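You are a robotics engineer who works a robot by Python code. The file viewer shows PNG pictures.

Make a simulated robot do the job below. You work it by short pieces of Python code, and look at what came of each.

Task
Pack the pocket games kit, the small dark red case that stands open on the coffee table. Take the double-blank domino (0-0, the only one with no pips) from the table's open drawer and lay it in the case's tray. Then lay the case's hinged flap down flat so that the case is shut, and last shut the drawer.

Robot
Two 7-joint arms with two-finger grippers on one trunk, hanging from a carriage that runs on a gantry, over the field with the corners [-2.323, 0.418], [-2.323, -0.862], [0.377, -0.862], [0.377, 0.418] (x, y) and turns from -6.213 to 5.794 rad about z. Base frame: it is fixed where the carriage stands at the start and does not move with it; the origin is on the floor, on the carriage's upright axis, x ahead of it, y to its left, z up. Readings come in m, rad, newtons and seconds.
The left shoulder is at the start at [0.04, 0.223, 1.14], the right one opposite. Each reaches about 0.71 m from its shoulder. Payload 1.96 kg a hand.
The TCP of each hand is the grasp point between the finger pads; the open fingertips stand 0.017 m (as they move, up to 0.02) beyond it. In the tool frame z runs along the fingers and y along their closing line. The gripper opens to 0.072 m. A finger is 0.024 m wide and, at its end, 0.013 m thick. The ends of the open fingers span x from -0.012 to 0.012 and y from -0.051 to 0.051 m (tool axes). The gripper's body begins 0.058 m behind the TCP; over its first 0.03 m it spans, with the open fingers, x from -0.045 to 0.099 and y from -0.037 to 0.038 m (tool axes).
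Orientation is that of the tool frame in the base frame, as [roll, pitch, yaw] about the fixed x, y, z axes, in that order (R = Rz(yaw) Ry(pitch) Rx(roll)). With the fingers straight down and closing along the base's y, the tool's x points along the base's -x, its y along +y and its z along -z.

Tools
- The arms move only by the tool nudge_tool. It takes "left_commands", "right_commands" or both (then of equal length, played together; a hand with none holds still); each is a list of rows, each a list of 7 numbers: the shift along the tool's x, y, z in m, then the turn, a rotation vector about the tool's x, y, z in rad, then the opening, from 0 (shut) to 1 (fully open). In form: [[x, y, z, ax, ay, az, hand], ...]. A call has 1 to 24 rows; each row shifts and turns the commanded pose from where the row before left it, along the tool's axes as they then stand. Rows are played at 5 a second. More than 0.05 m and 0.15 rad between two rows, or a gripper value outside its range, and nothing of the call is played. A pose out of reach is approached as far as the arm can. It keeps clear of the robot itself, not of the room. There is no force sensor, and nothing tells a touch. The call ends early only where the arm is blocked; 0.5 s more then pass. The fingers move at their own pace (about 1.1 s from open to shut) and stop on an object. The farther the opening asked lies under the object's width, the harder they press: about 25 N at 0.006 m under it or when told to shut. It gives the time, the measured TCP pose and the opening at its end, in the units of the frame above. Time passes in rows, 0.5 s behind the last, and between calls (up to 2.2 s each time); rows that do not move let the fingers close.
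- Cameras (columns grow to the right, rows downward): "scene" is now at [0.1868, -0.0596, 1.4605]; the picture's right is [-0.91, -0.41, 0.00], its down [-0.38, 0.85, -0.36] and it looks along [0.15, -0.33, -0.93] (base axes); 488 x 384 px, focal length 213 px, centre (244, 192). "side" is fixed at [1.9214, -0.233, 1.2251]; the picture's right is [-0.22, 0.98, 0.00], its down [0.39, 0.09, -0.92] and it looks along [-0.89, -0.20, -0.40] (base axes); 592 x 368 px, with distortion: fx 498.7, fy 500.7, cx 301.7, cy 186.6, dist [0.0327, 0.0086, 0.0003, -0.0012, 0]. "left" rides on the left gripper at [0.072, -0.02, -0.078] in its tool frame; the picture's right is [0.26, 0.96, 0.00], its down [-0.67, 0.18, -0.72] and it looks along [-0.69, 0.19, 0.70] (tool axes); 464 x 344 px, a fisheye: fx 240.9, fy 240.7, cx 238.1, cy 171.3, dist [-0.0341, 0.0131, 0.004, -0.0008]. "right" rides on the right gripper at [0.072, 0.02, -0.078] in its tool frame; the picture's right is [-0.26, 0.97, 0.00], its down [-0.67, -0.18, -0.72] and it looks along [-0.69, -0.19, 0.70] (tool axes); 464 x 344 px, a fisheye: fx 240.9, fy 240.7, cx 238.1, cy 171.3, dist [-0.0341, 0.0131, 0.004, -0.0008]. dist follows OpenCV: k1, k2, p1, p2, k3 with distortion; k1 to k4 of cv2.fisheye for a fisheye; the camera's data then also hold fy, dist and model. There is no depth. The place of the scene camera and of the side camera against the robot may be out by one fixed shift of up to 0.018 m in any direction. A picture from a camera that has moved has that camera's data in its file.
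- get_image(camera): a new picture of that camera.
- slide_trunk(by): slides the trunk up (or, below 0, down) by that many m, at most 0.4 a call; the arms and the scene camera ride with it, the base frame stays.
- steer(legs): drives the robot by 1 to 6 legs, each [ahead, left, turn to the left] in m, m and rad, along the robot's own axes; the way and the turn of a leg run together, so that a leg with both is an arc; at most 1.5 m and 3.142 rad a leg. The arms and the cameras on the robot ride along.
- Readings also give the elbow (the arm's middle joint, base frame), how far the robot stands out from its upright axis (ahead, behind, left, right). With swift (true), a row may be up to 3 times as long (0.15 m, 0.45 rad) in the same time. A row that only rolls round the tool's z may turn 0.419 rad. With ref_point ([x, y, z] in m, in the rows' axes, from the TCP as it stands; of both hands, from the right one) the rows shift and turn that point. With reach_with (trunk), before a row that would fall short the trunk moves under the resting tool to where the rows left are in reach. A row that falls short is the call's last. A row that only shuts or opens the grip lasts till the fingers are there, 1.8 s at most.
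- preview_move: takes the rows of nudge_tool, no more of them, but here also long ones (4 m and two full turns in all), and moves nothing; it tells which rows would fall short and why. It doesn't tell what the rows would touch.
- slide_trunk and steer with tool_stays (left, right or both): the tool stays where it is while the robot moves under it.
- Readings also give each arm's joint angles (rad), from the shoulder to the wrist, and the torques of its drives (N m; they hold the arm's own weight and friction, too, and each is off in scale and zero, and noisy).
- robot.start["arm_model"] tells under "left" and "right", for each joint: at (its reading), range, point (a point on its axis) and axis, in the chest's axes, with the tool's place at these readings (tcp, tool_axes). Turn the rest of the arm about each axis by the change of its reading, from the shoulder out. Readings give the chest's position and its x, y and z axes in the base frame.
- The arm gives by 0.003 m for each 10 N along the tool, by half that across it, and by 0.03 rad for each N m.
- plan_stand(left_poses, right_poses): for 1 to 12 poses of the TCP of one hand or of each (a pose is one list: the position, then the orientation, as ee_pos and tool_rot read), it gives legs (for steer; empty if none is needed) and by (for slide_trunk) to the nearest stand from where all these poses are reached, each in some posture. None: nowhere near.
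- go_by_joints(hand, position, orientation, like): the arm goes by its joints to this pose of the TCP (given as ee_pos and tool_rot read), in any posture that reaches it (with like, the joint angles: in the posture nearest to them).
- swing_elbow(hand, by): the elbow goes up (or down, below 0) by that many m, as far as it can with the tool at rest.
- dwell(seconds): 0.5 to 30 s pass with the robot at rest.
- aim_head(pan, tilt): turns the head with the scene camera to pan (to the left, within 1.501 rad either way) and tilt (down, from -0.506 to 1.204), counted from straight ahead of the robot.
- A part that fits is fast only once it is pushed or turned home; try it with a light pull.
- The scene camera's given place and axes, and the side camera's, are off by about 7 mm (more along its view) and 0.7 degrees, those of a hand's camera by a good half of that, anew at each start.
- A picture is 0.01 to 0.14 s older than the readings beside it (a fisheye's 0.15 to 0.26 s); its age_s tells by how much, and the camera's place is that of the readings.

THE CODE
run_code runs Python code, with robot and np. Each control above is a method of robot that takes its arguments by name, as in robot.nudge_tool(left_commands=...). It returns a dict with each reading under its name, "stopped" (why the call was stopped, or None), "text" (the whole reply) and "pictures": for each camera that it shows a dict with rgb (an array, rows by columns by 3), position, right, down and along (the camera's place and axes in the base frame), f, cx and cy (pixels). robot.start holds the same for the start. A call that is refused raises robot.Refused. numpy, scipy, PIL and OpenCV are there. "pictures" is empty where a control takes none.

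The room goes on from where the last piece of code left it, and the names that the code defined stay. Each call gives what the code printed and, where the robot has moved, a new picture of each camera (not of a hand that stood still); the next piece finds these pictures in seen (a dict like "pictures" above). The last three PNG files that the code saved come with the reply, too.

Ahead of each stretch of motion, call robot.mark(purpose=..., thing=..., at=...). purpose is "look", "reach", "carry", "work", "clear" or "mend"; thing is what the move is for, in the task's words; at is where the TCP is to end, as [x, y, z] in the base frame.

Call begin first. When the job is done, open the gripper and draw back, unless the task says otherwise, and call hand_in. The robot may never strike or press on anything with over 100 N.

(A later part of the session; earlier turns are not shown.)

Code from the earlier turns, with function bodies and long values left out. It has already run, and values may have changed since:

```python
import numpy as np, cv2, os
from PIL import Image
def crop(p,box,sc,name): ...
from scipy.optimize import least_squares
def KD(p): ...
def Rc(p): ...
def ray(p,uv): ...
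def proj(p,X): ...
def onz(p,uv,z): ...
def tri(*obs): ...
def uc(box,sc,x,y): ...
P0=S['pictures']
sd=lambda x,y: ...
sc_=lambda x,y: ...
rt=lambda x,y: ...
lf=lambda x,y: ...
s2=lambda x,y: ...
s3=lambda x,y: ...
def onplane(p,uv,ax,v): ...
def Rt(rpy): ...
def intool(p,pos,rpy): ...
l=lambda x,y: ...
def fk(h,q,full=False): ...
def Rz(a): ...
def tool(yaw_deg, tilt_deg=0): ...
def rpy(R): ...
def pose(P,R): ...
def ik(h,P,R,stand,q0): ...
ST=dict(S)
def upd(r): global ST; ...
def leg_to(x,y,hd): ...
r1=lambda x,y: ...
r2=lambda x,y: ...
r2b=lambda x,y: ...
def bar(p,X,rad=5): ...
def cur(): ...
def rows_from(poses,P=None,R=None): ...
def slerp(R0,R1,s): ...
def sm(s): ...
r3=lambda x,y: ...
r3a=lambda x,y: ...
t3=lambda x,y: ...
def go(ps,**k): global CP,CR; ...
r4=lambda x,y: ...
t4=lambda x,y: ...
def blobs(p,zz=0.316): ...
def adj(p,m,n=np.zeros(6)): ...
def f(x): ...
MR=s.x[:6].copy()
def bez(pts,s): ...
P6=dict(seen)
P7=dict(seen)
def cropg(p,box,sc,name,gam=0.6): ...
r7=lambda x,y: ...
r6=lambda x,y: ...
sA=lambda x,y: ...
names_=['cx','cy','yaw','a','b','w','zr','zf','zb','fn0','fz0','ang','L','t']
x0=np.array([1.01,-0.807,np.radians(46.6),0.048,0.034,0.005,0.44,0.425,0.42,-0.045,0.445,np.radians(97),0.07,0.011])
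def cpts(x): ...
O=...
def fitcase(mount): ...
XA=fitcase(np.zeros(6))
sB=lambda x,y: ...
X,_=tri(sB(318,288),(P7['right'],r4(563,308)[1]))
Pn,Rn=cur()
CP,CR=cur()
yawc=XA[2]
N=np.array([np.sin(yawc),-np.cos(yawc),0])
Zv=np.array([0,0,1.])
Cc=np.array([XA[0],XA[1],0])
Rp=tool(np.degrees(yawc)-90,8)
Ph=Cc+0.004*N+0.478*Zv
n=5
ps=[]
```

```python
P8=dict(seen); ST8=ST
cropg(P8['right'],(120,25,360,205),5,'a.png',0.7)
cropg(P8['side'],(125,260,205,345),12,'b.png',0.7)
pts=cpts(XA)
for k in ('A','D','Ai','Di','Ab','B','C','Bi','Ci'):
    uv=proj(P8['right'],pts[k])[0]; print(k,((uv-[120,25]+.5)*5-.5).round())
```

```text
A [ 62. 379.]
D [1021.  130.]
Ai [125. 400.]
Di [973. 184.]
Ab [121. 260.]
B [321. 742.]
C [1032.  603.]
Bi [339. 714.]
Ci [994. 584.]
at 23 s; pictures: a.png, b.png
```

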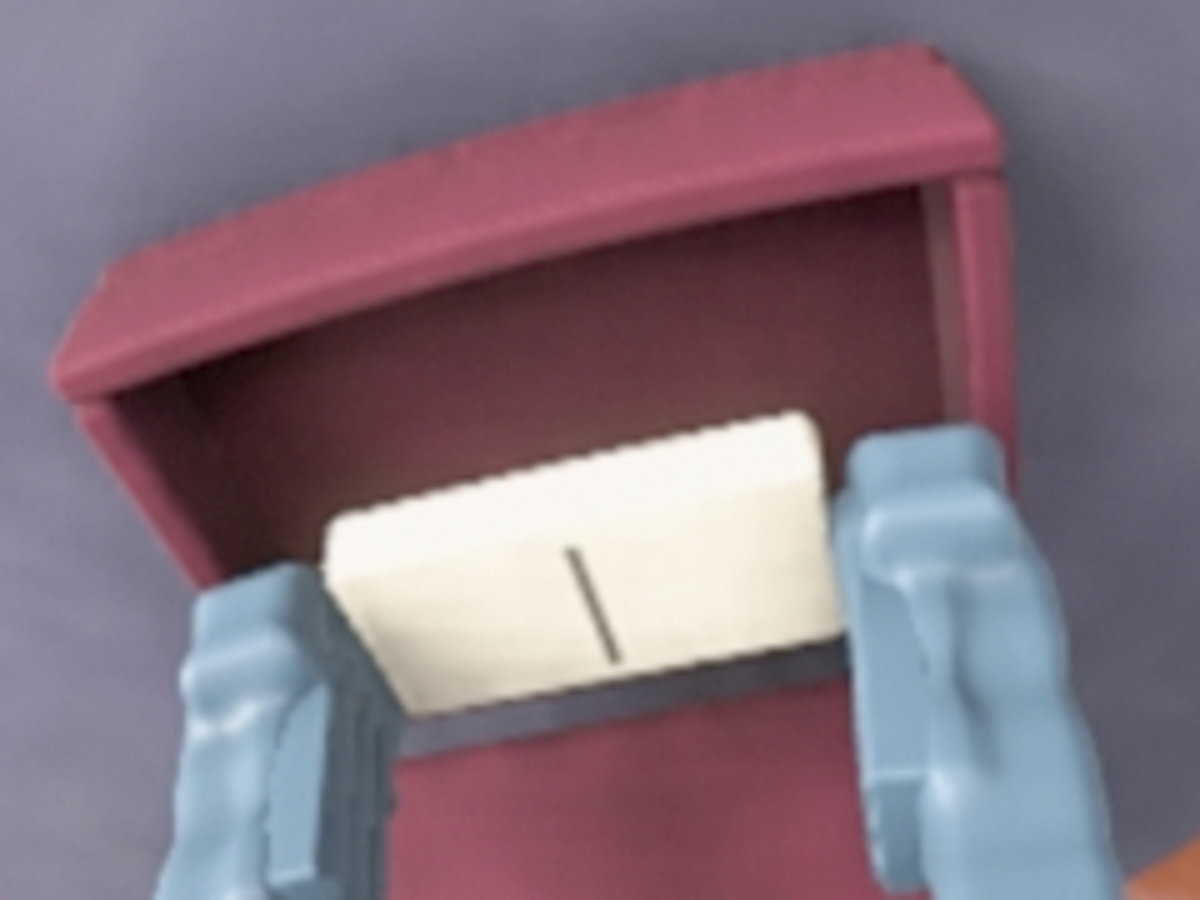

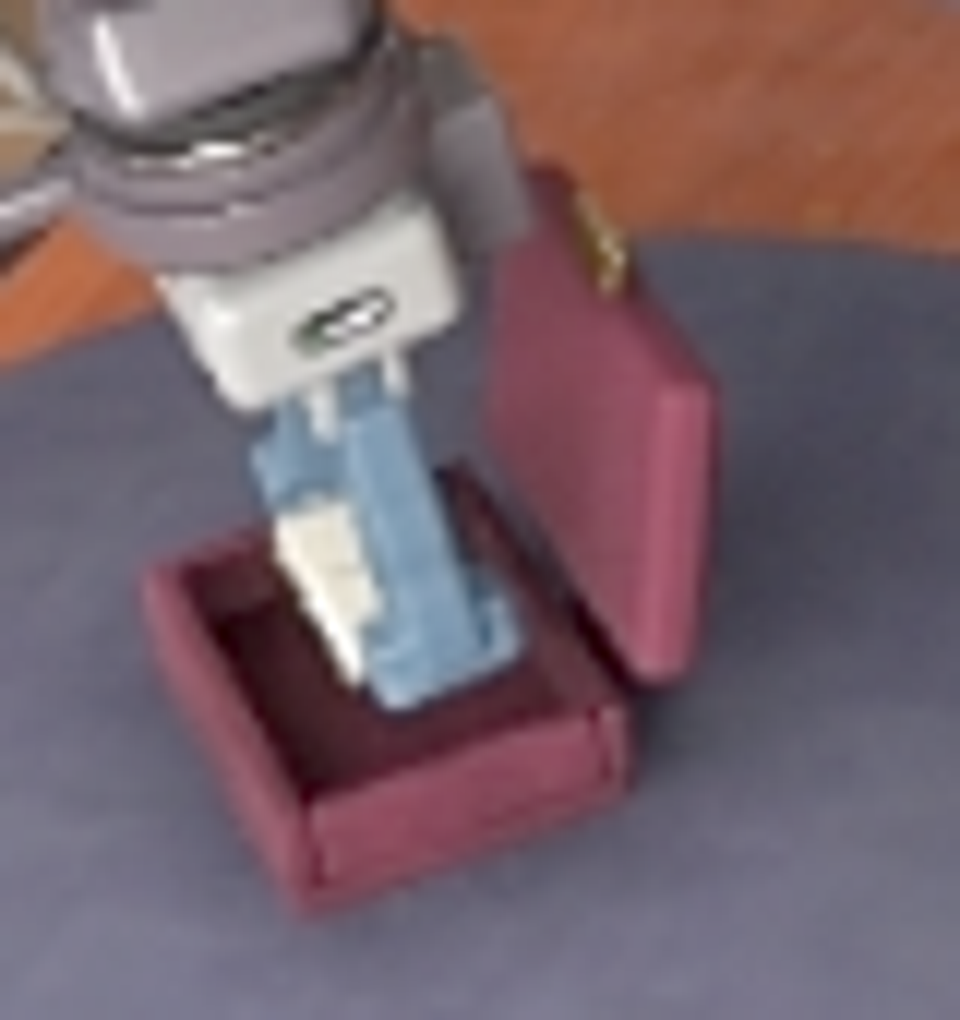

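```python
r8=lambda x,y:('8',uc((120,25),5,x,y))
O2=O+[('A',r8(45,372)),('D',r8(1003,122)),('Ai',r8(110,398)),('Di',r8(953,177)),('Ab',r8(108,258)),('Db',r8(930,42))]
def cp2(x):
    d=cpts(x); d['Db']=d['D']+[0,0,x[8]-x[6]]; return d
def fit2(prior):
    def f(x):
        pts=cp2(x); m=x[29:35]
        cs={'s':adj(P0['side'],np.zeros(6),np.r_[x[14:17],0,0,0]),'6':adj(P6['right'],m,x[17:23]),'7':adj(P7['right'],m,x[23:29]),'8':adj(P8['right'],m)}
        e=[(proj(cs[c],pts[k])[0]-uv)/0.6 for k,(c,uv) in O2]
        nz=np.array([.001]*3+[.002]*3)
        return np.r_[np.ravel(e),x[14:17]/0.004,x[17:23]/nz,x[23:29]/nz,m[:3]/prior,m[3:]/0.004]
    s=least_squares(f,np.r_[XA[:17],np.zeros(18)],x_scale=0.001,loss='soft_l1')
    sd_=np.sqrt(np.diag(np.linalg.inv(s.jac.T@s.jac)))
    print({k:(float(round(v,4)),float(round(e,4))) for k,v,e in zip(names_,s.x,sd_)},s.x[14:17],s.x[29:35],s.cost,np.degrees(s.x[[2,11]]))
    return s.x
X8=fit2(0.0001)
c8=adj(P8['right'],X8[29:35]); cs8=adj(P8['side'],np.zeros(6),np.r_[X8[14:17],0,0,0])
yawc=X8[2]; U=np.array([np.cos(yawc),np.sin(yawc),0]); N=np.array([np.sin(yawc),-np.cos(yawc),0]); Cc=np.array([X8[0],X8[1],0])
loc=lambda X:np.array([(X-Cc)@U,(X-Cc)@N,X[2]])
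Pn,Rn=cur(); print('tcp',loc(Pn),'cmd',loc(CP))
Xb,e=tri((c8,r8(595,605)[1]),(cs8,uc((125,260),12,345,568))); print('bar',loc(Xb),e)
for z in (0.459,0.461,0.463):
    print(z,'bar',loc(onz(c8,r8(595,605)[1],z)),'ends',loc(onz(c8,r8(325,580)[1],z)),loc(onz(c8,r8(828,478)[1],z)))
    print('   bottom',loc(onz(c8,r8(330,518)[1],z-0.0075)),loc(onz(c8,r8(815,408)[1],z-0.0075)))
for z in (0.456,0.458,0.46): print(z,'tips',loc(onz(c8,r8(193,600)[1],z)),loc(onz(c8,r8(1000,428)[1],z)),loc(onz(c8,r8(300,562)[1],z)),loc(onz(c8,r8(848,440)[1],z)))
print('tip side',tri((c8,r8(193,600)[1]),(cs8,uc((125,260),12,398,712))),loc(tri((c8,r8(193,600)[1]),(cs8,uc((125,260),12,398,712)))[0]))
```

```text
{'cx': (1.0197, 0.0007), 'cy': (-0.8077, 0.0008), 'yaw': (0.7991, 0.0057), 'a': (0.0488, 0.0004), 'b': (0.0335, 0.0003), 'w': (0.0052, 0.0002), 'zr': (0.4457, 0.001), 'zf': (0.4308, 0.0015), 'zb': (0.4218, 0.0012), 'fn0': (-0.0383, 0.0008), 'fz0': (0.4479, 0.0016), 'ang': (1.7336, 0.0175), 'L': (0.0662, 0.0013), 't': (0.0113, 0.0009)} [ 0.002  -0.0046 -0.001 ] [-0.      0.      0.      0.0008 -0.0002 -0.0072] 31.21879084249183 [45.7826 99.3267]
tcp [-0.0032  0.0034  0.4761] cmd [-0.002  0.003  0.478]
bar [-0.0009  0.0036  0.4651] [array([-2.1, -3.6]), array([ 0.4, -0.8])]
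0.459 bar [ 0.0003 -0.0056  0.459 ] ends [0.0258 0.0066 0.459 ] [-0.0258  0.0055  0.459 ]
   bottom [0.0254 0.0083 0.4515] [-0.0262  0.0082  0.4515]
0.461 bar [-0.0002 -0.0035  0.461 ] ends [0.0247 0.0084 0.461 ] [-0.0257  0.0073  0.461 ]
   bottom [0.0244 0.01   0.4535] [-0.0261  0.0099  0.4535]
0.463 bar [-0.0007 -0.0014  0.463 ] ends [0.0236 0.0102 0.463 ] [-0.0256  0.0092  0.463 ]
   bottom [0.0234 0.0116 0.4555] [-0.026   0.0115  0.4555]
0.456 tips [0.0429 0.0059 0.456 ] [-0.0439  0.0052  0.456 ] [0.0288 0.0072 0.456 ] [-0.0286  0.0072  0.456 ]
0.458 tips [0.0415 0.0077 0.458 ] [-0.0434  0.007   0.458 ] [0.0277 0.009  0.458 ] [-0.0284  0.0089  0.458 ]
0.46 tips [0.04   0.0094 0.46  ] [-0.0429  0.0088  0.46  ] [0.0266 0.0107 0.46  ] [-0.0282  0.0107  0.46  ]
tip side (array([ 1.0546, -0.7836,  0.4577]), [array([-0.5, -0.9]), array([ 0.2, -0.2])]) [0.0416 0.0081 0.4577]
at 23 s; pictures: none, as the robot has not moved
```

```python
P0c=CP.copy()
robot.mark(purpose='carry',thing='double-blank domino',at=[float(v) for v in P0c-0.023*Zv])
ps=[(P0c+0.0008*U-0.005*Zv,Rp,0.55),(P0c+0.0008*U-0.010*Zv,Rp,0.55),(P0c+0.0008*U-0.014*Zv,Rp,0.55)]
r=go(ps); print(loc(cur()[0]))
g=robot.get_image(camera='right'); P9={'right':g['pictures']['right'],'side':robot.get_image(camera='side')['pictures']['side']}
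cropg(P9['right'],(120,25,360,205),5,'a.png',0.7)
cropg(P9['side'],(125,260,205,345),12,'b.png',0.7)
```

```text
stopped None t 24.3
  right_ee_pos [1.0212, -0.8123, 0.4624]
  right_tool_rot [3.14, 0.137, -0.779]
  right_gripper_width 0.0501
  right_joint angles [1.157, 1.08, -0.173, 0.585, -0.853, -0.67, -1.724]
  right_joint torques [7.04, 8.21, -2.65, -2.97, -0.31, 0.02, 0.03]
  right_elbow [0.8446, -0.8073, 0.7996]
  robot x, y, heading [0.3746, -0.7182, 1.088]
  chest position [0.3756, -0.7179, 0.8741]
  err [ 0.0002 -0.0017 -0.0016] [-0.0014  0.0026  0.0012]
[-0.0023  0.0043  0.4624]
at 24 s; pictures: scene, right, side, a.png, b.png
```

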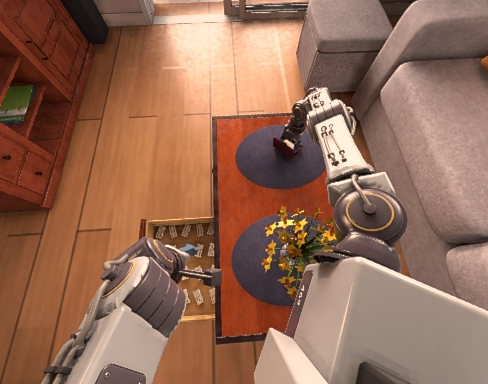

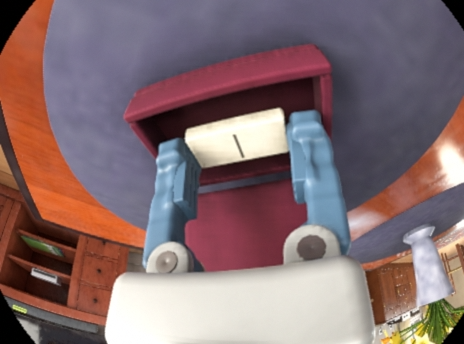

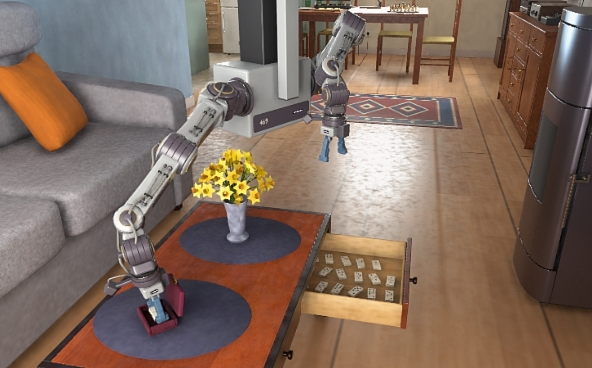

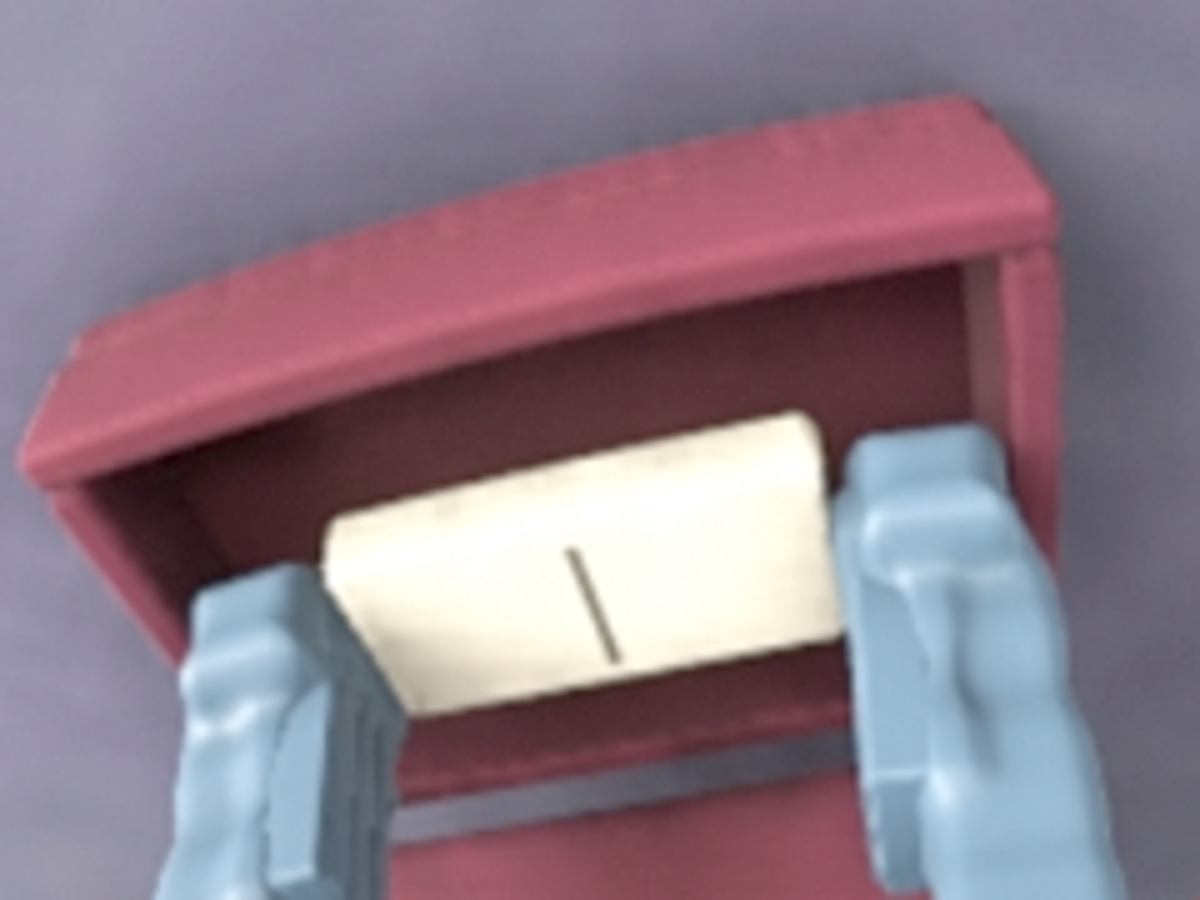

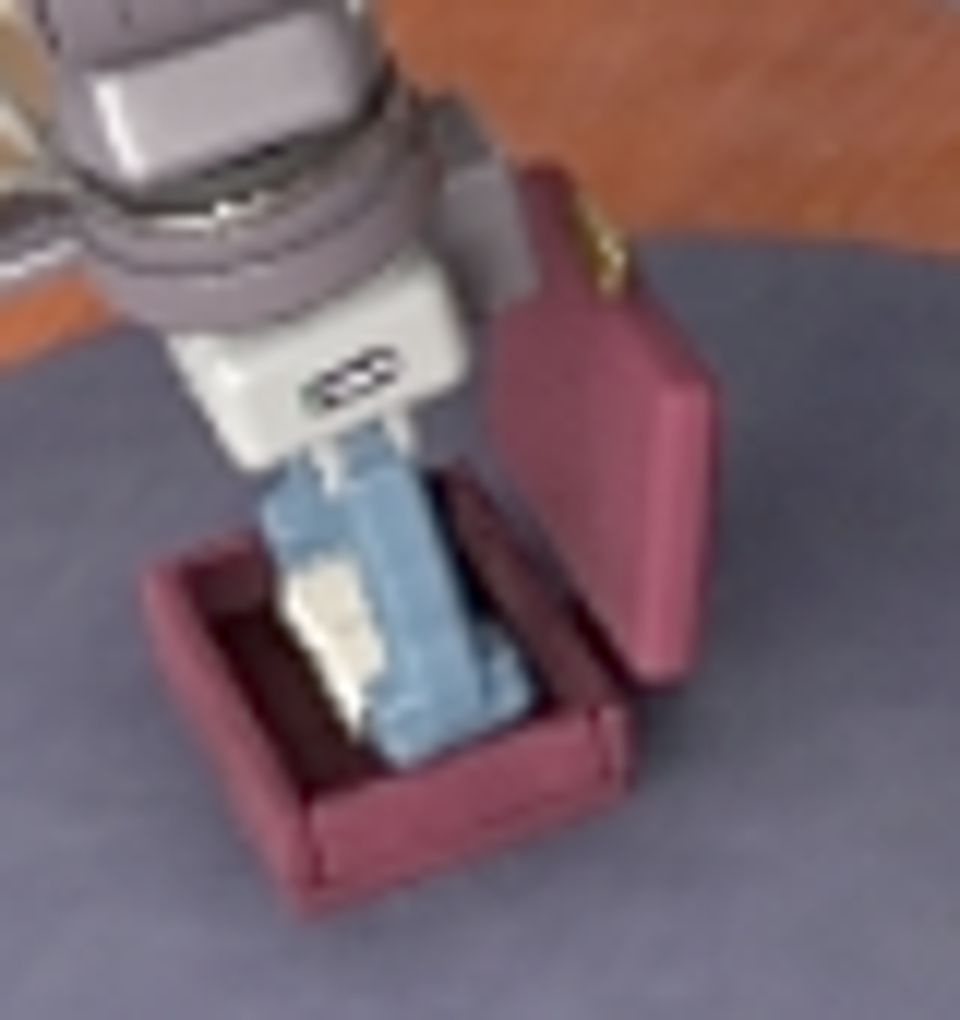

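```python
Pb=CP+0.0008*U-0.0085*Zv
robot.mark(purpose='carry',thing='double-blank domino',at=[float(v) for v in Pb])
ps=[(CP+0.0008*U-0.005*Zv,Rp,0.55),(Pb,Rp,0.55),(Pb,Rp,0.55),(Pb,Rp,0.742)]
r=go(ps); print(loc(cur()[0]))
g=robot.get_image(camera='right'); P10={'right':g['pictures']['right'],'side':robot.get_image(camera='side')['pictures']['side']}
cropg(P10['right'],(110,25,350,205),5,'a.png',0.7)
cropg(P10['side'],(125,260,205,345),12,'b.png',0.7)
```

```text
stopped None t 25.5
  right_ee_pos [1.0206, -0.8114, 0.4546]
  right_tool_rot [3.14, 0.139, -0.779]
  right_gripper_width 0.0511
  right_joint angles [1.082, 1.086, -0.04, 0.546, -0.789, -0.714, -1.773]
  right_joint torques [7.68, 10.09, -2.39, -3.44, -0.39, -0.04, 0.06]
  right_elbow [0.8407, -0.8108, 0.7894]
  robot x, y, heading [0.3746, -0.7182, 1.088]
  chest position [0.3756, -0.7179, 0.8741]
  err [-0.001  -0.0014 -0.0009] [-0.0014  0.0006  0.0012]
[-0.002   0.0032  0.4546]
at 26 s; pictures: scene, right, side, a.png, b.png
```

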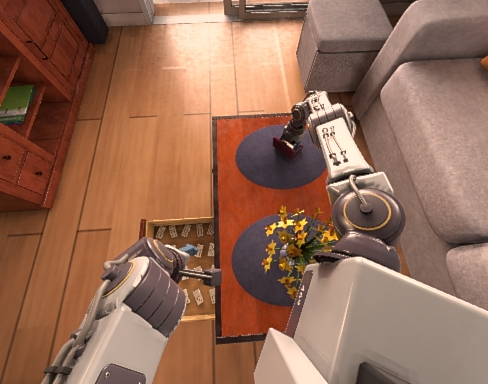

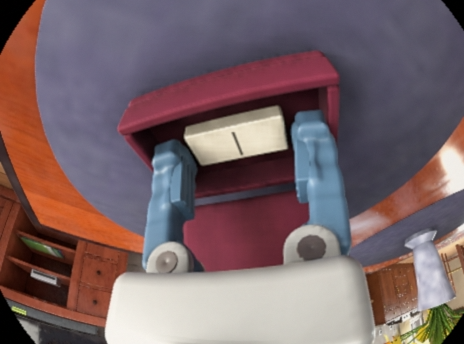

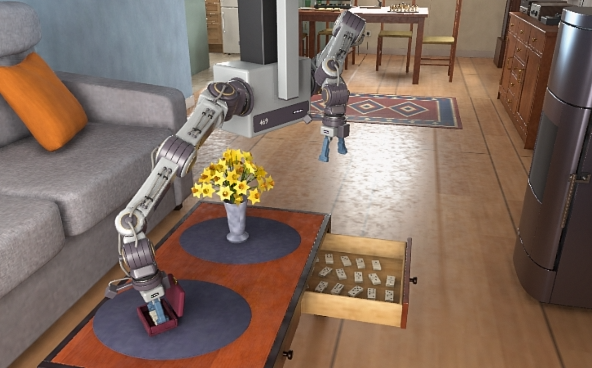

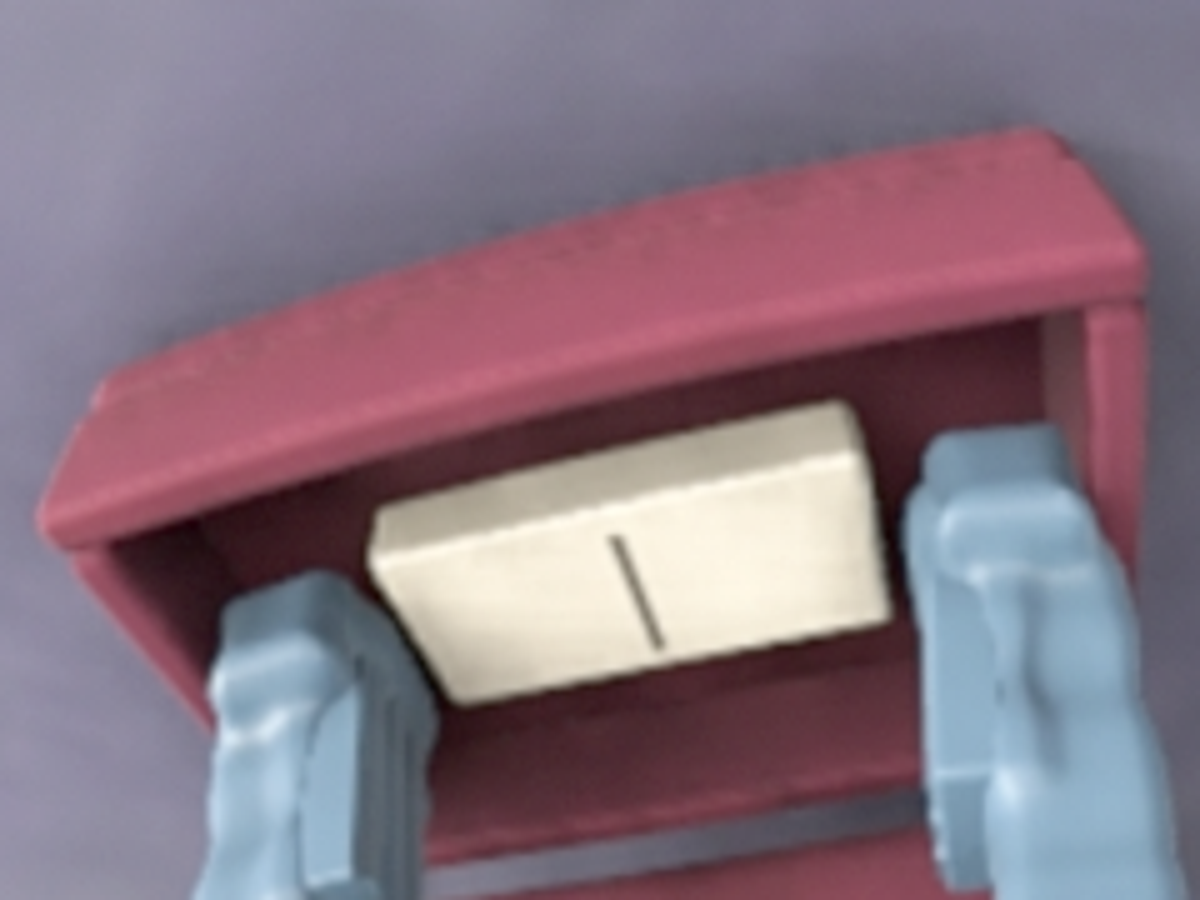

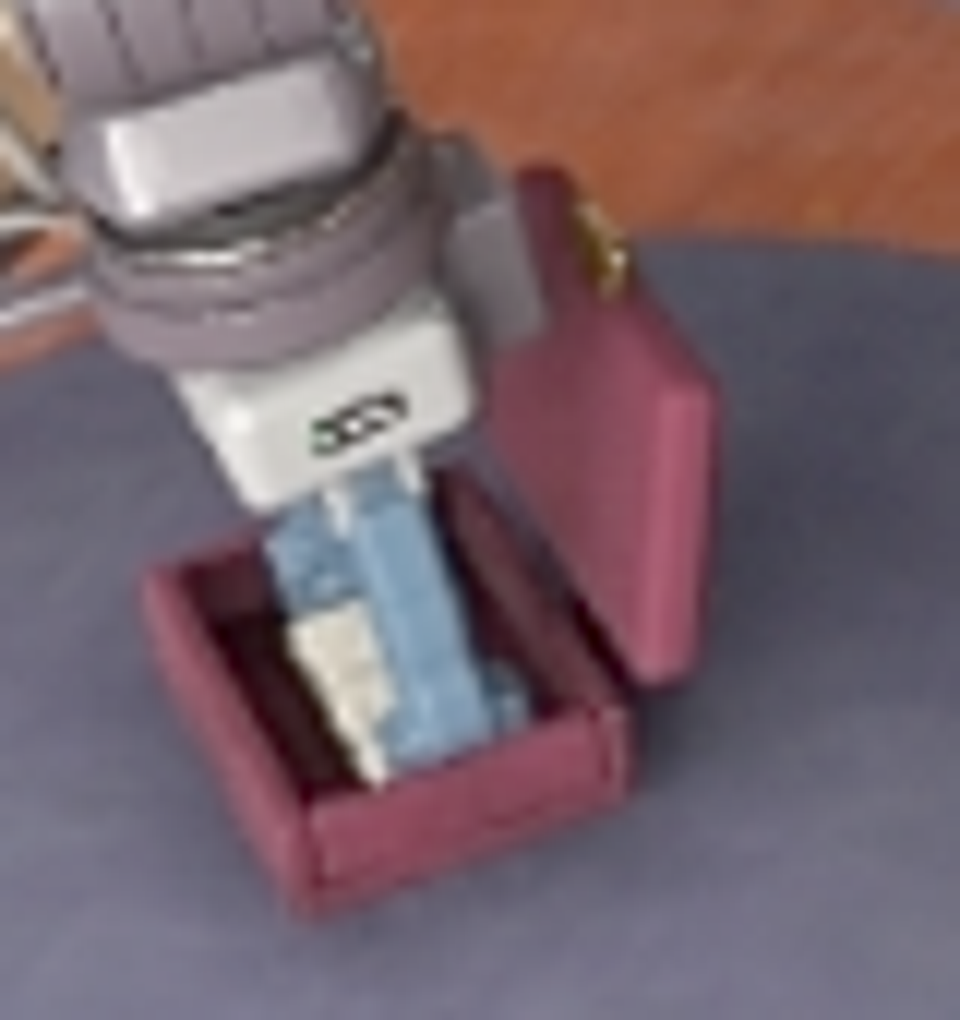

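```python
robot.mark(purpose='clear',thing='double-blank domino',at=[float(v) for v in CP+0.02*Zv])
ps=[(CP+0.003*Zv,Rp,0.742),(CP+0.008*Zv,Rp,0.742)]
r=go(ps); print(loc(cur()[0]))
P11={'right':robot.get_image(camera='right')['pictures']['right'],'side':robot.get_image(camera='side')['pictures']['side']}
cropg(P11['right'],(110,25,350,205),5,'a.png',0.7)
cropg(P11['side'],(125,260,205,345),12,'b.png',0.7)
```

```text
stopped None t 27.1
  right_ee_pos [1.0223, -0.8108, 0.4629]
  right_tool_rot [3.142, 0.137, -0.779]
  right_gripper_width 0.0587
  right_joint angles [1.14, 1.084, -0.138, 0.569, -0.84, -0.686, -1.733]
  right_joint torques [7.77, 8.54, -2.41, -3.15, -0.39, 0.03, 0.08]
  right_elbow [0.8457, -0.812, 0.7975]
  robot x, y, heading [0.3746, -0.7182, 1.088]
  chest position [0.3756, -0.7179, 0.8741]
  err [ 0.0007 -0.0008 -0.0006] [0.0006 0.0026 0.0012]
[-0.0004  0.004   0.4629]
at 27 s; pictures: scene, right, side, a.png, b.png
```

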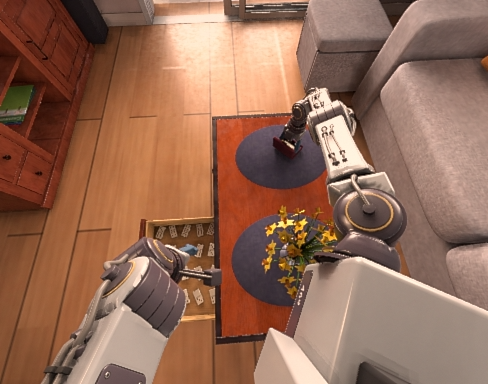

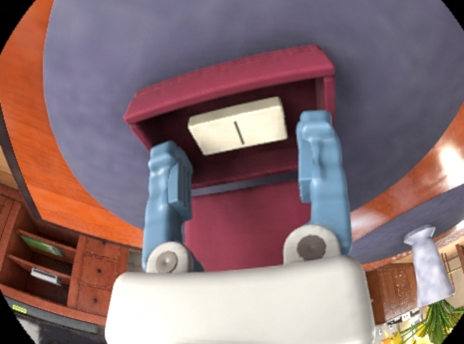

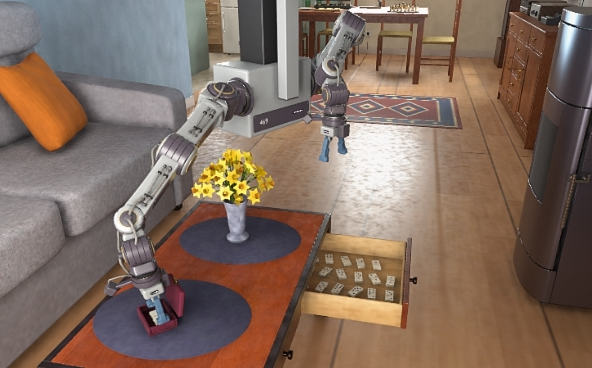

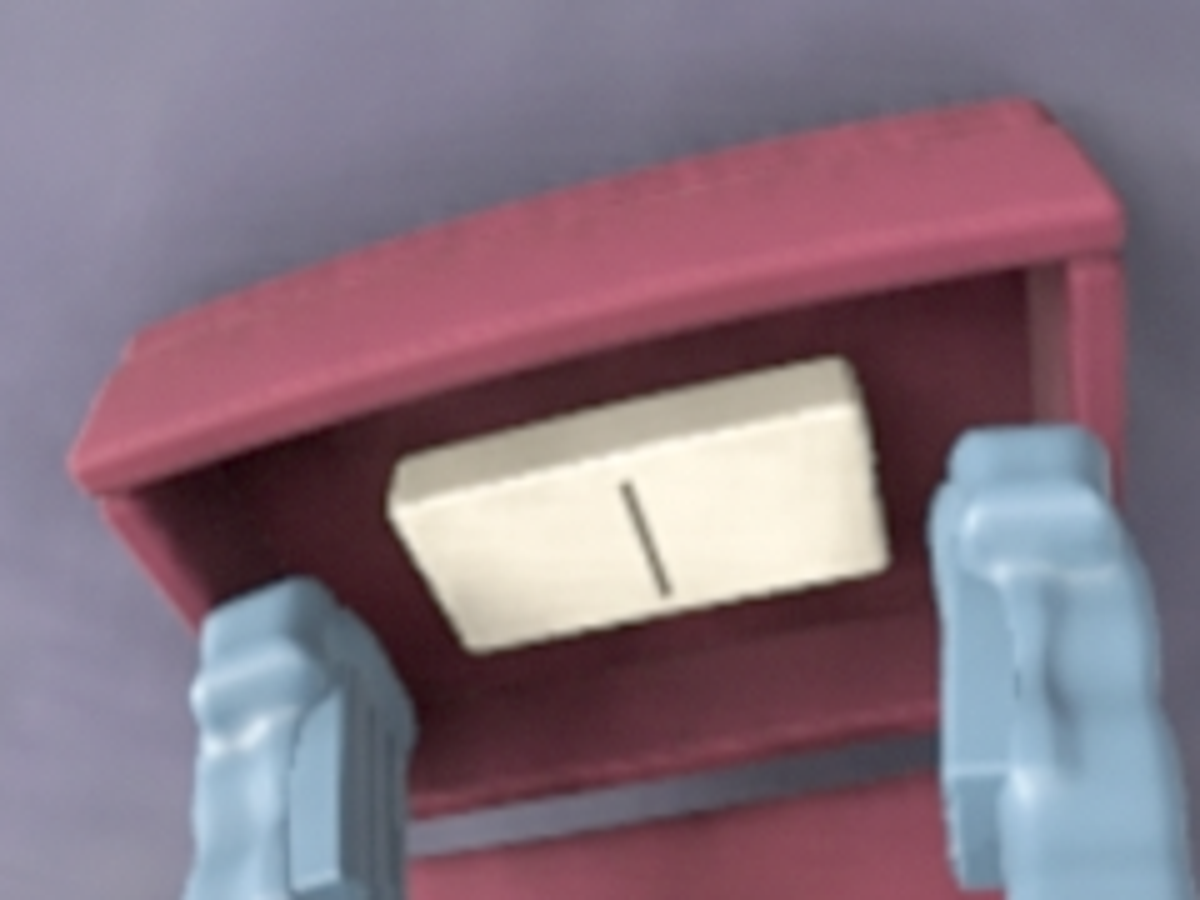

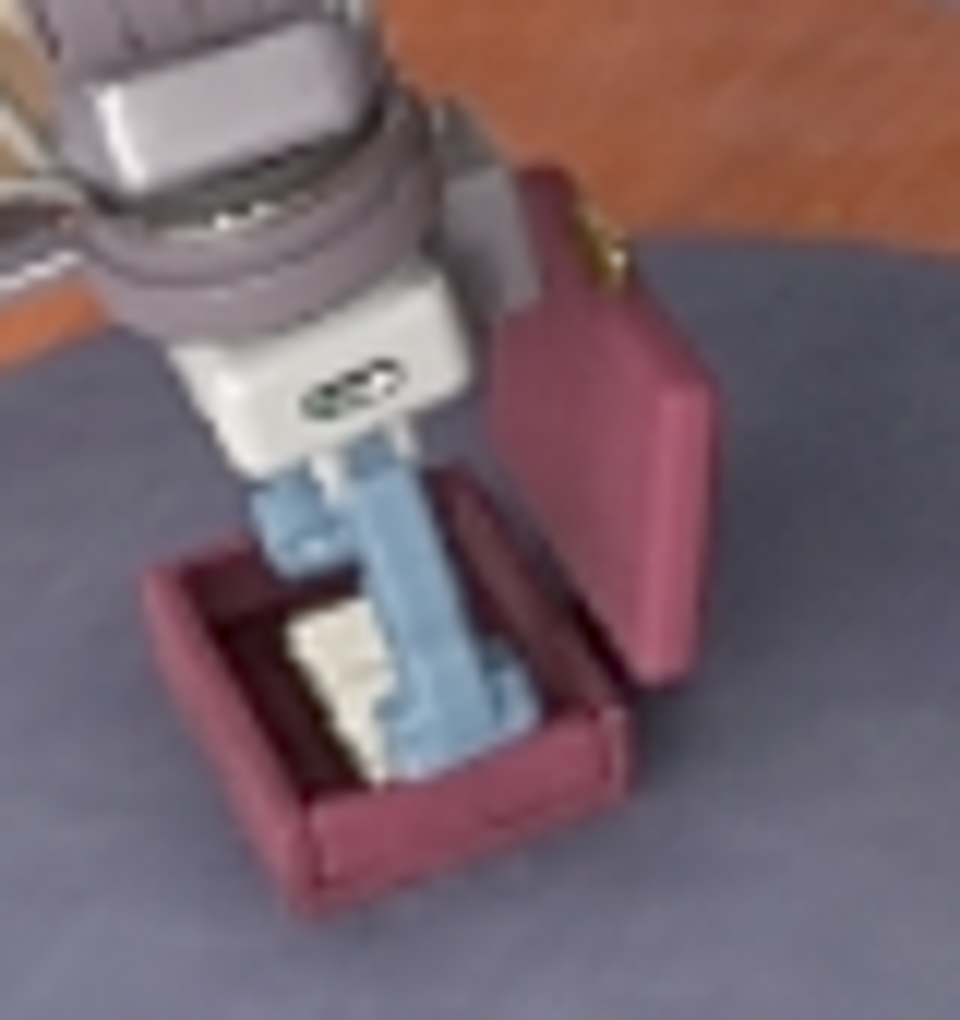

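```python
def Rast(l):
    l=np.radians(l); z=-np.cos(l)*Zv+np.sin(l)*N; x=-U; return np.c_[x,np.cross(z,x),z]
W_=lambda u,n,z:Cc+u*U+n*N+z*Zv
Ra=Rast(6)
way=[(0.004,0.475,0.0),(0.004,0.492,0.04),(0.003,0.51,0.13),(0.001,0.527,0.25),(-0.003,0.541,0.38),(-0.010,0.552,0.51),(-0.02,0.558,0.63),(-0.032,0.56,0.74),(-0.043,0.559,0.84),(-0.052,0.557,0.92),(-0.056,0.554,0.97),(-0.057,0.55,1.0)]
ps=[];
for n_,z_,a in way: ps.append((W_(-0.001,n_,z_),slerp(CR,Ra,a),0.6 if z_<0.48 else 0.39))
rows=np.array(rows_from(ps,CP,CR)); print(np.linalg.norm(rows[:,3:6],axis=1))
```

```text
[0.     0.0632 0.1422 0.1896 0.2053 0.2053 0.1896 0.1738 0.158  0.1264
 0.079  0.0474]
at 27 s; pictures: none, as the robot has not moved
```

```python
way=[(0.004,0.475,0.0),(0.004,0.490,0.05),(0.0035,0.504,0.135),(0.002,0.517,0.225),(0.0,0.529,0.315),(-0.003,0.540,0.405),(-0.008,0.549,0.495),(-0.015,0.555,0.585),(-0.024,0.558,0.675),(-0.034,0.559,0.765),(-0.044,0.558,0.855),(-0.052,0.555,0.94),(-0.057,0.55,1.0)]
ps=[(W_(-0.001,n_,z_),slerp(CR,Ra,a),0.6 if z_<0.48 else 0.39) for n_,z_,a in way]
rows=rows_from(ps,CP,CR); print(np.linalg.norm(np.array(rows)[:,3:6],axis=1).max())
t=robot.preview_move(right_commands=rows+rows_from([(W_(0,-0.055,0.515),Ra,0.39),(W_(0,0.01,0.48),Rast(-6),0.39)],*ps[-1][:2]))['text']; print(t)
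if t.startswith('every'):
    robot.mark(purpose='reach',thing="case's hinged flap",at=[float(v) for v in W_(0,-0.053,0.515)])
    r=go(ps); print(loc(cur()[0]))
```

```text
0.14216526683294642
every row is in reach
stopped None t 30.4
  right_ee_pos [0.9786, -0.7702, 0.5493]
  right_tool_rot [-3.036, -0.002, -2.342]
  right_gripper_width 0.0287
  right_joint angles [1.986, 0.579, -0.843, 1.62, -0.496, -0.271, -0.396]
  right_joint torques [10.22, -4.76, -5.18, -2.4, 0.2, -0.06, 0.08]
  right_elbow [0.8252, -0.6863, 0.9383]
  robot x, y, heading [0.3746, -0.7182, 1.088]
  chest position [0.3756, -0.7179, 0.8741]
  err [ 0.0004 -0.0015 -0.0007] [ 0.0009  0.0019 -0.0007]
[-0.0018 -0.0556  0.5493]
at 30 s; pictures: scene, right, side
```

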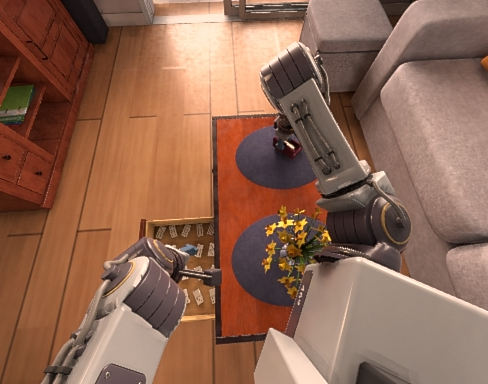

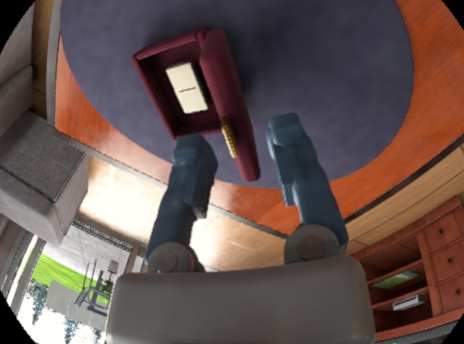

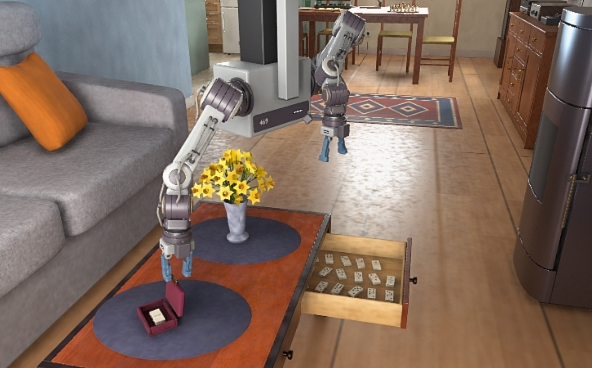

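```python
P12=dict(seen); ST12=ST
def overlay(p,box,sc,name,segs,gam=0.6):
    im=Image.fromarray((255*(p['rgb']/255.)**gam).astype(np.uint8)).crop(box)
    im=np.array(im.resize((im.width*sc,im.height*sc),Image.BICUBIC))
    for a,b in segs:
        uv=proj(p,np.linspace(a,b,12)); uv=(uv-box[:2]+.5)*sc-.5
        cv2.polylines(im,[uv.round().astype(np.int32)],False,(0,255,0),1,cv2.LINE_AA)
    Image.fromarray(im).save(name)
pts=cp2(X8)
E=[('A','B'),('B','C'),('C','D'),('D','A'),('f1','f3'),('f3','f4'),('f4','f2'),('f3','f5'),('f4','f6'),('f5','f6'),('f6','f8'),('f2','f8')]
overlay(adj(P12['right'],X8[29:35]),(120,15,340,225),5,'a.png',[(pts[a],pts[b]) for a,b in E])
cropg(P12['side'],(125,240,215,345),10,'b.png',0.7)
cropg(P12['right'],(120,15,340,225),5,'c.png')
```

```text
at 30 s; pictures: a.png, b.png, c.png
```

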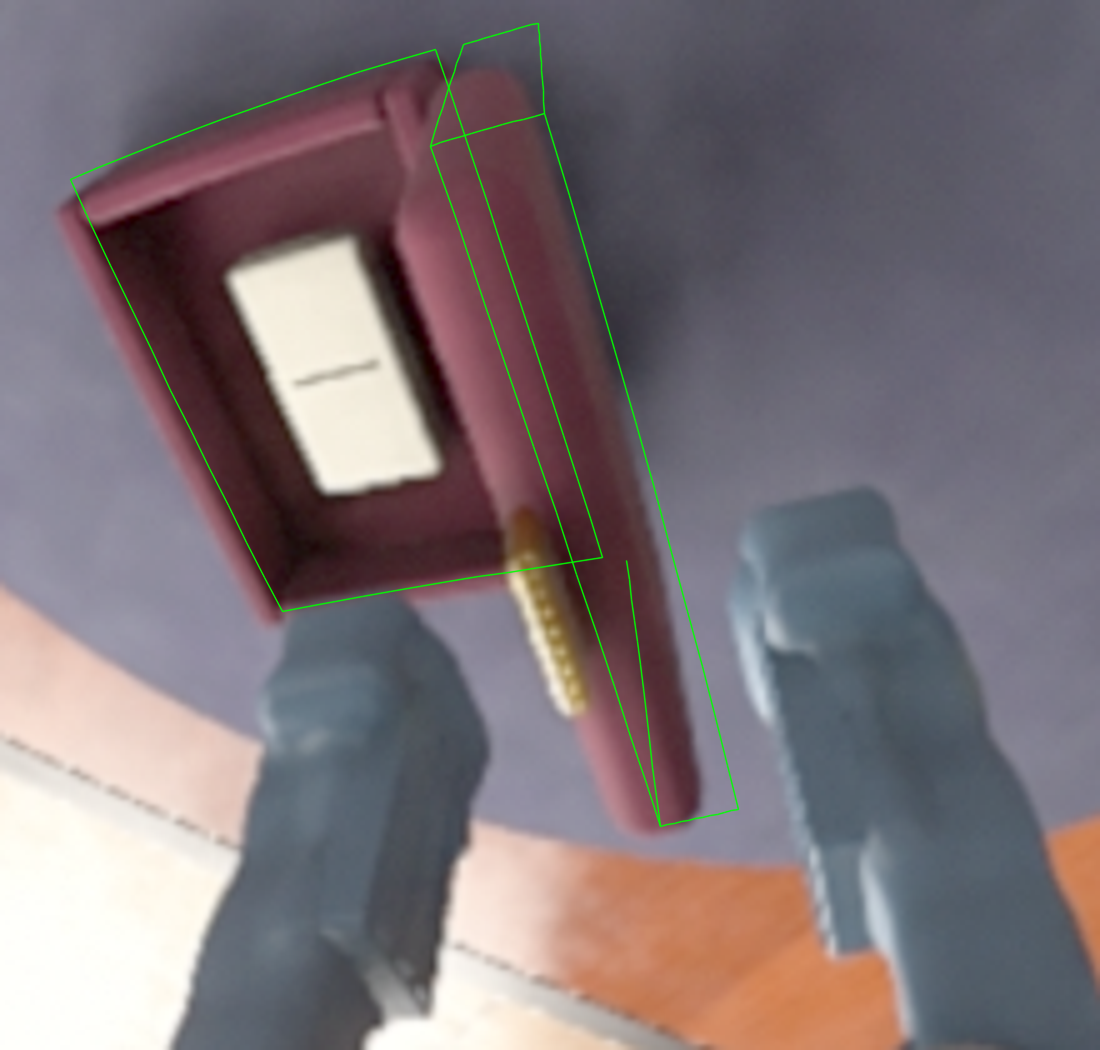

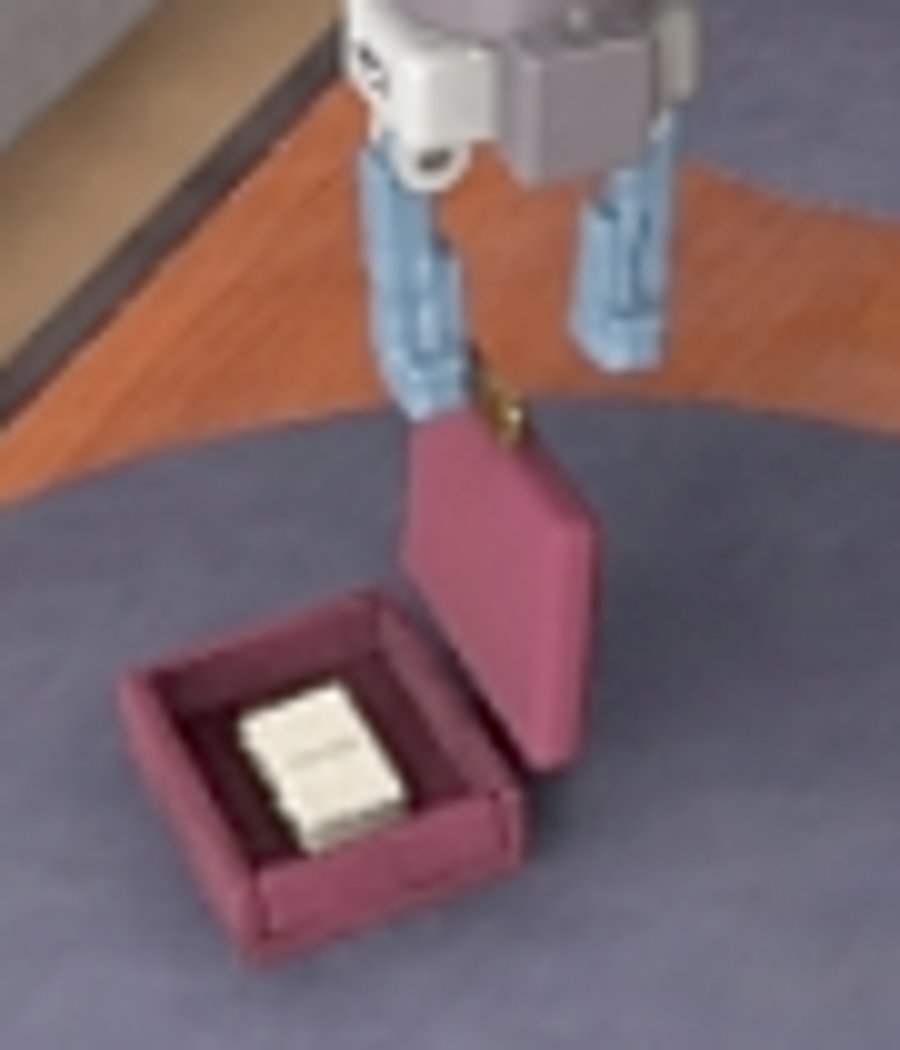

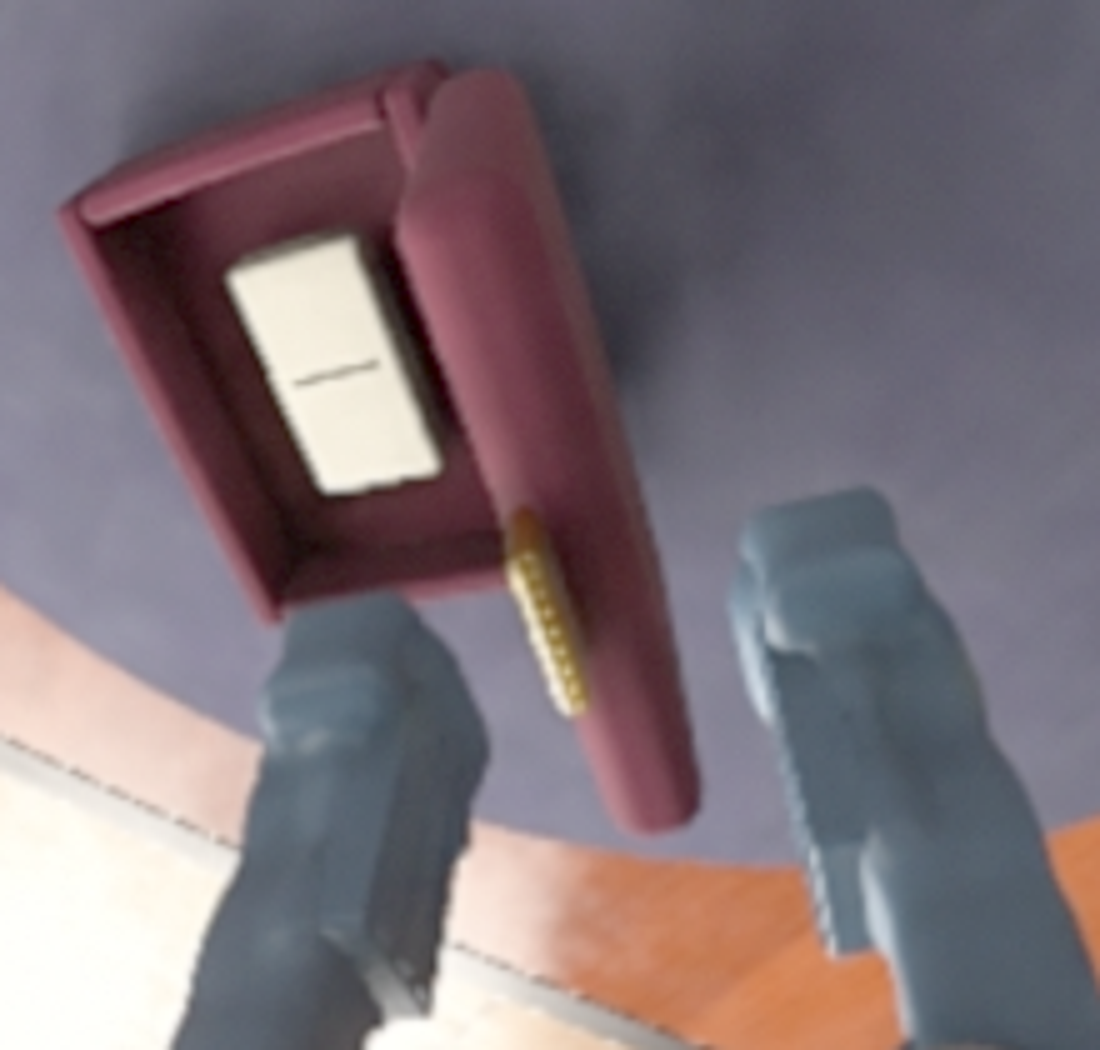

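```python
r12=lambda x,y:('12',uc((120,15),5,x,y))
O3=O2+[('D',r12(55,208)),('Di',r12(93,228)),('Ci',r12(385,122)),('A',r12(268,628)),('Ai',r12(287,603)),('C',r12(408,82)),('f3',r12(622,842)),('f5',r12(708,825)),('f4',r12(390,205)),('f6',r12(520,170)),('f8',r12(515,62))]
def f(x):
    pts=cp2(x); m=x[29:35]
    cs={'s':adj(P0['side'],np.zeros(6),np.r_[x[14:17],0,0,0]),'6':adj(P6['right'],m,x[17:23]),'7':adj(P7['right'],m,x[23:29]),'8':adj(P8['right'],m,x[35:41]),'12':adj(P12['right'],m,x[41:47])}
    e=[(proj(cs[c],pts[k])[0]-uv)/0.7 for k,(c,uv) in O3]
    nz=np.array([.0008]*3+[.002]*3)
    return np.r_[np.ravel(e),x[14:17]/0.005,x[17:23]/nz,x[23:29]/nz,x[35:41]/nz,x[41:47]/nz,m[:3]/0.003,m[3:]/0.004]
s=least_squares(f,np.r_[X8,np.zeros(12)],x_scale=0.001,loss='soft_l1'); X12=s.x
sd_=np.sqrt(np.diag(np.linalg.inv(s.jac.T@s.jac)))
print({k:(float(round(v,4)),float(round(e,4))) for k,v,e in zip(names_,s.x,sd_)},s.x[14:17],s.x[29:35],sd_[29:35],s.cost,np.degrees(s.x[[2,11]]))
print('shift in old frame',loc(np.array([X12[0],X12[1],0])))
M=X12[29:35]; c12=adj(P12['right'],M,X12[41:47]); c6=adj(P6['right'],M,X12[17:23]); cs_=adj(P12['side'],np.zeros(6),np.r_[X12[14:17],0,0,0])
yawc=X12[2]; U=np.array([np.cos(yawc),np.sin(yawc),0]); N=np.array([np.sin(yawc),-np.cos(yawc),0]); Cc=np.array([X12[0],X12[1],0])
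pts=cp2(X12)
for k in ('f1','f3','f5','f7'): print(k,loc(pts[k]))
for a,b in [((575,715),(480,660)),((522,548),(692,622))]:
    X,e=tri((c12,r12(*a)[1]),(c6,r6(*b)[1])); print('latch tip',loc(X),e)
print('tcp',loc(cur()[0]),'cmd',loc(CP))
for nm,a,b in [('front',(345,603),(420,418)),('rear',(812,495),(635,368))]:
    print(nm,[loc(onplane_) for onplane_ in [tri((c12,r12(*a)[1]),(cs_,uc((125,240),10,*b)))[0]]])
T12=adj(intool(P12['right'],ST['right_ee_pos'],ST['right_tool_rot']),M)
print([onplane(T12,r12(*a)[1],0,0.011) for a in [(405,595),(745,510),(285,615),(885,487)]])
overlay(c12,(120,15,340,225),5,'a.png',[(pts[a],pts[b]) for a,b in E])
```

```text
{'cx': (1.0233, 0.001), 'cy': (-0.812, 0.0009), 'yaw': (0.7946, 0.0052), 'a': (0.0486, 0.0004), 'b': (0.0332, 0.0003), 'w': (0.0051, 0.0002), 'zr': (0.4481, 0.0039), 'zf': (0.4334, 0.0041), 'zb': (0.4244, 0.004), 'fn0': (-0.0377, 0.0006), 'fz0': (0.451, 0.004), 'ang': (1.735, 0.0092), 'L': (0.0651, 0.0011), 't': (0.0125, 0.0005)} [ 0.0025 -0.0108 -0.0013] [-0.0019 -0.0017 -0.0055 -0.0016 -0.0002 -0.0037] [0.0011 0.0031 0.0026 0.0034 0.0036 0.0045] 34.97233969766384 [45.5277 99.4071]
shift in old frame [-0.0006  0.0056  0.    ]
f1 [ 0.0486 -0.0377  0.451 ]
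f3 [ 0.0486 -0.0484  0.5152]
f5 [ 0.0486 -0.0607  0.5132]
f7 [ 0.0486 -0.0501  0.4489]
latch tip [ 0.0119 -0.0527  0.5273] [array([0.4, 0.4]), array([ 0.2, -0.3])]
latch tip [-0.0126 -0.0536  0.5277] [array([0.3, 0.3]), array([ 0.1, -0.2])]
tcp [-0.0015 -0.0612  0.5493] cmd [-0.0007 -0.0626  0.55  ]
front [array([-0.0055, -0.0324,  0.5229])]
rear [array([-0.0055, -0.0863,  0.516 ])]
[array([ 0.011 , -0.0181,  0.0194]), array([0.011 , 0.0176, 0.0214]), array([ 0.011 , -0.0325,  0.0212]), array([0.011 , 0.0318, 0.0208])]
at 30 s; pictures: a.png
```

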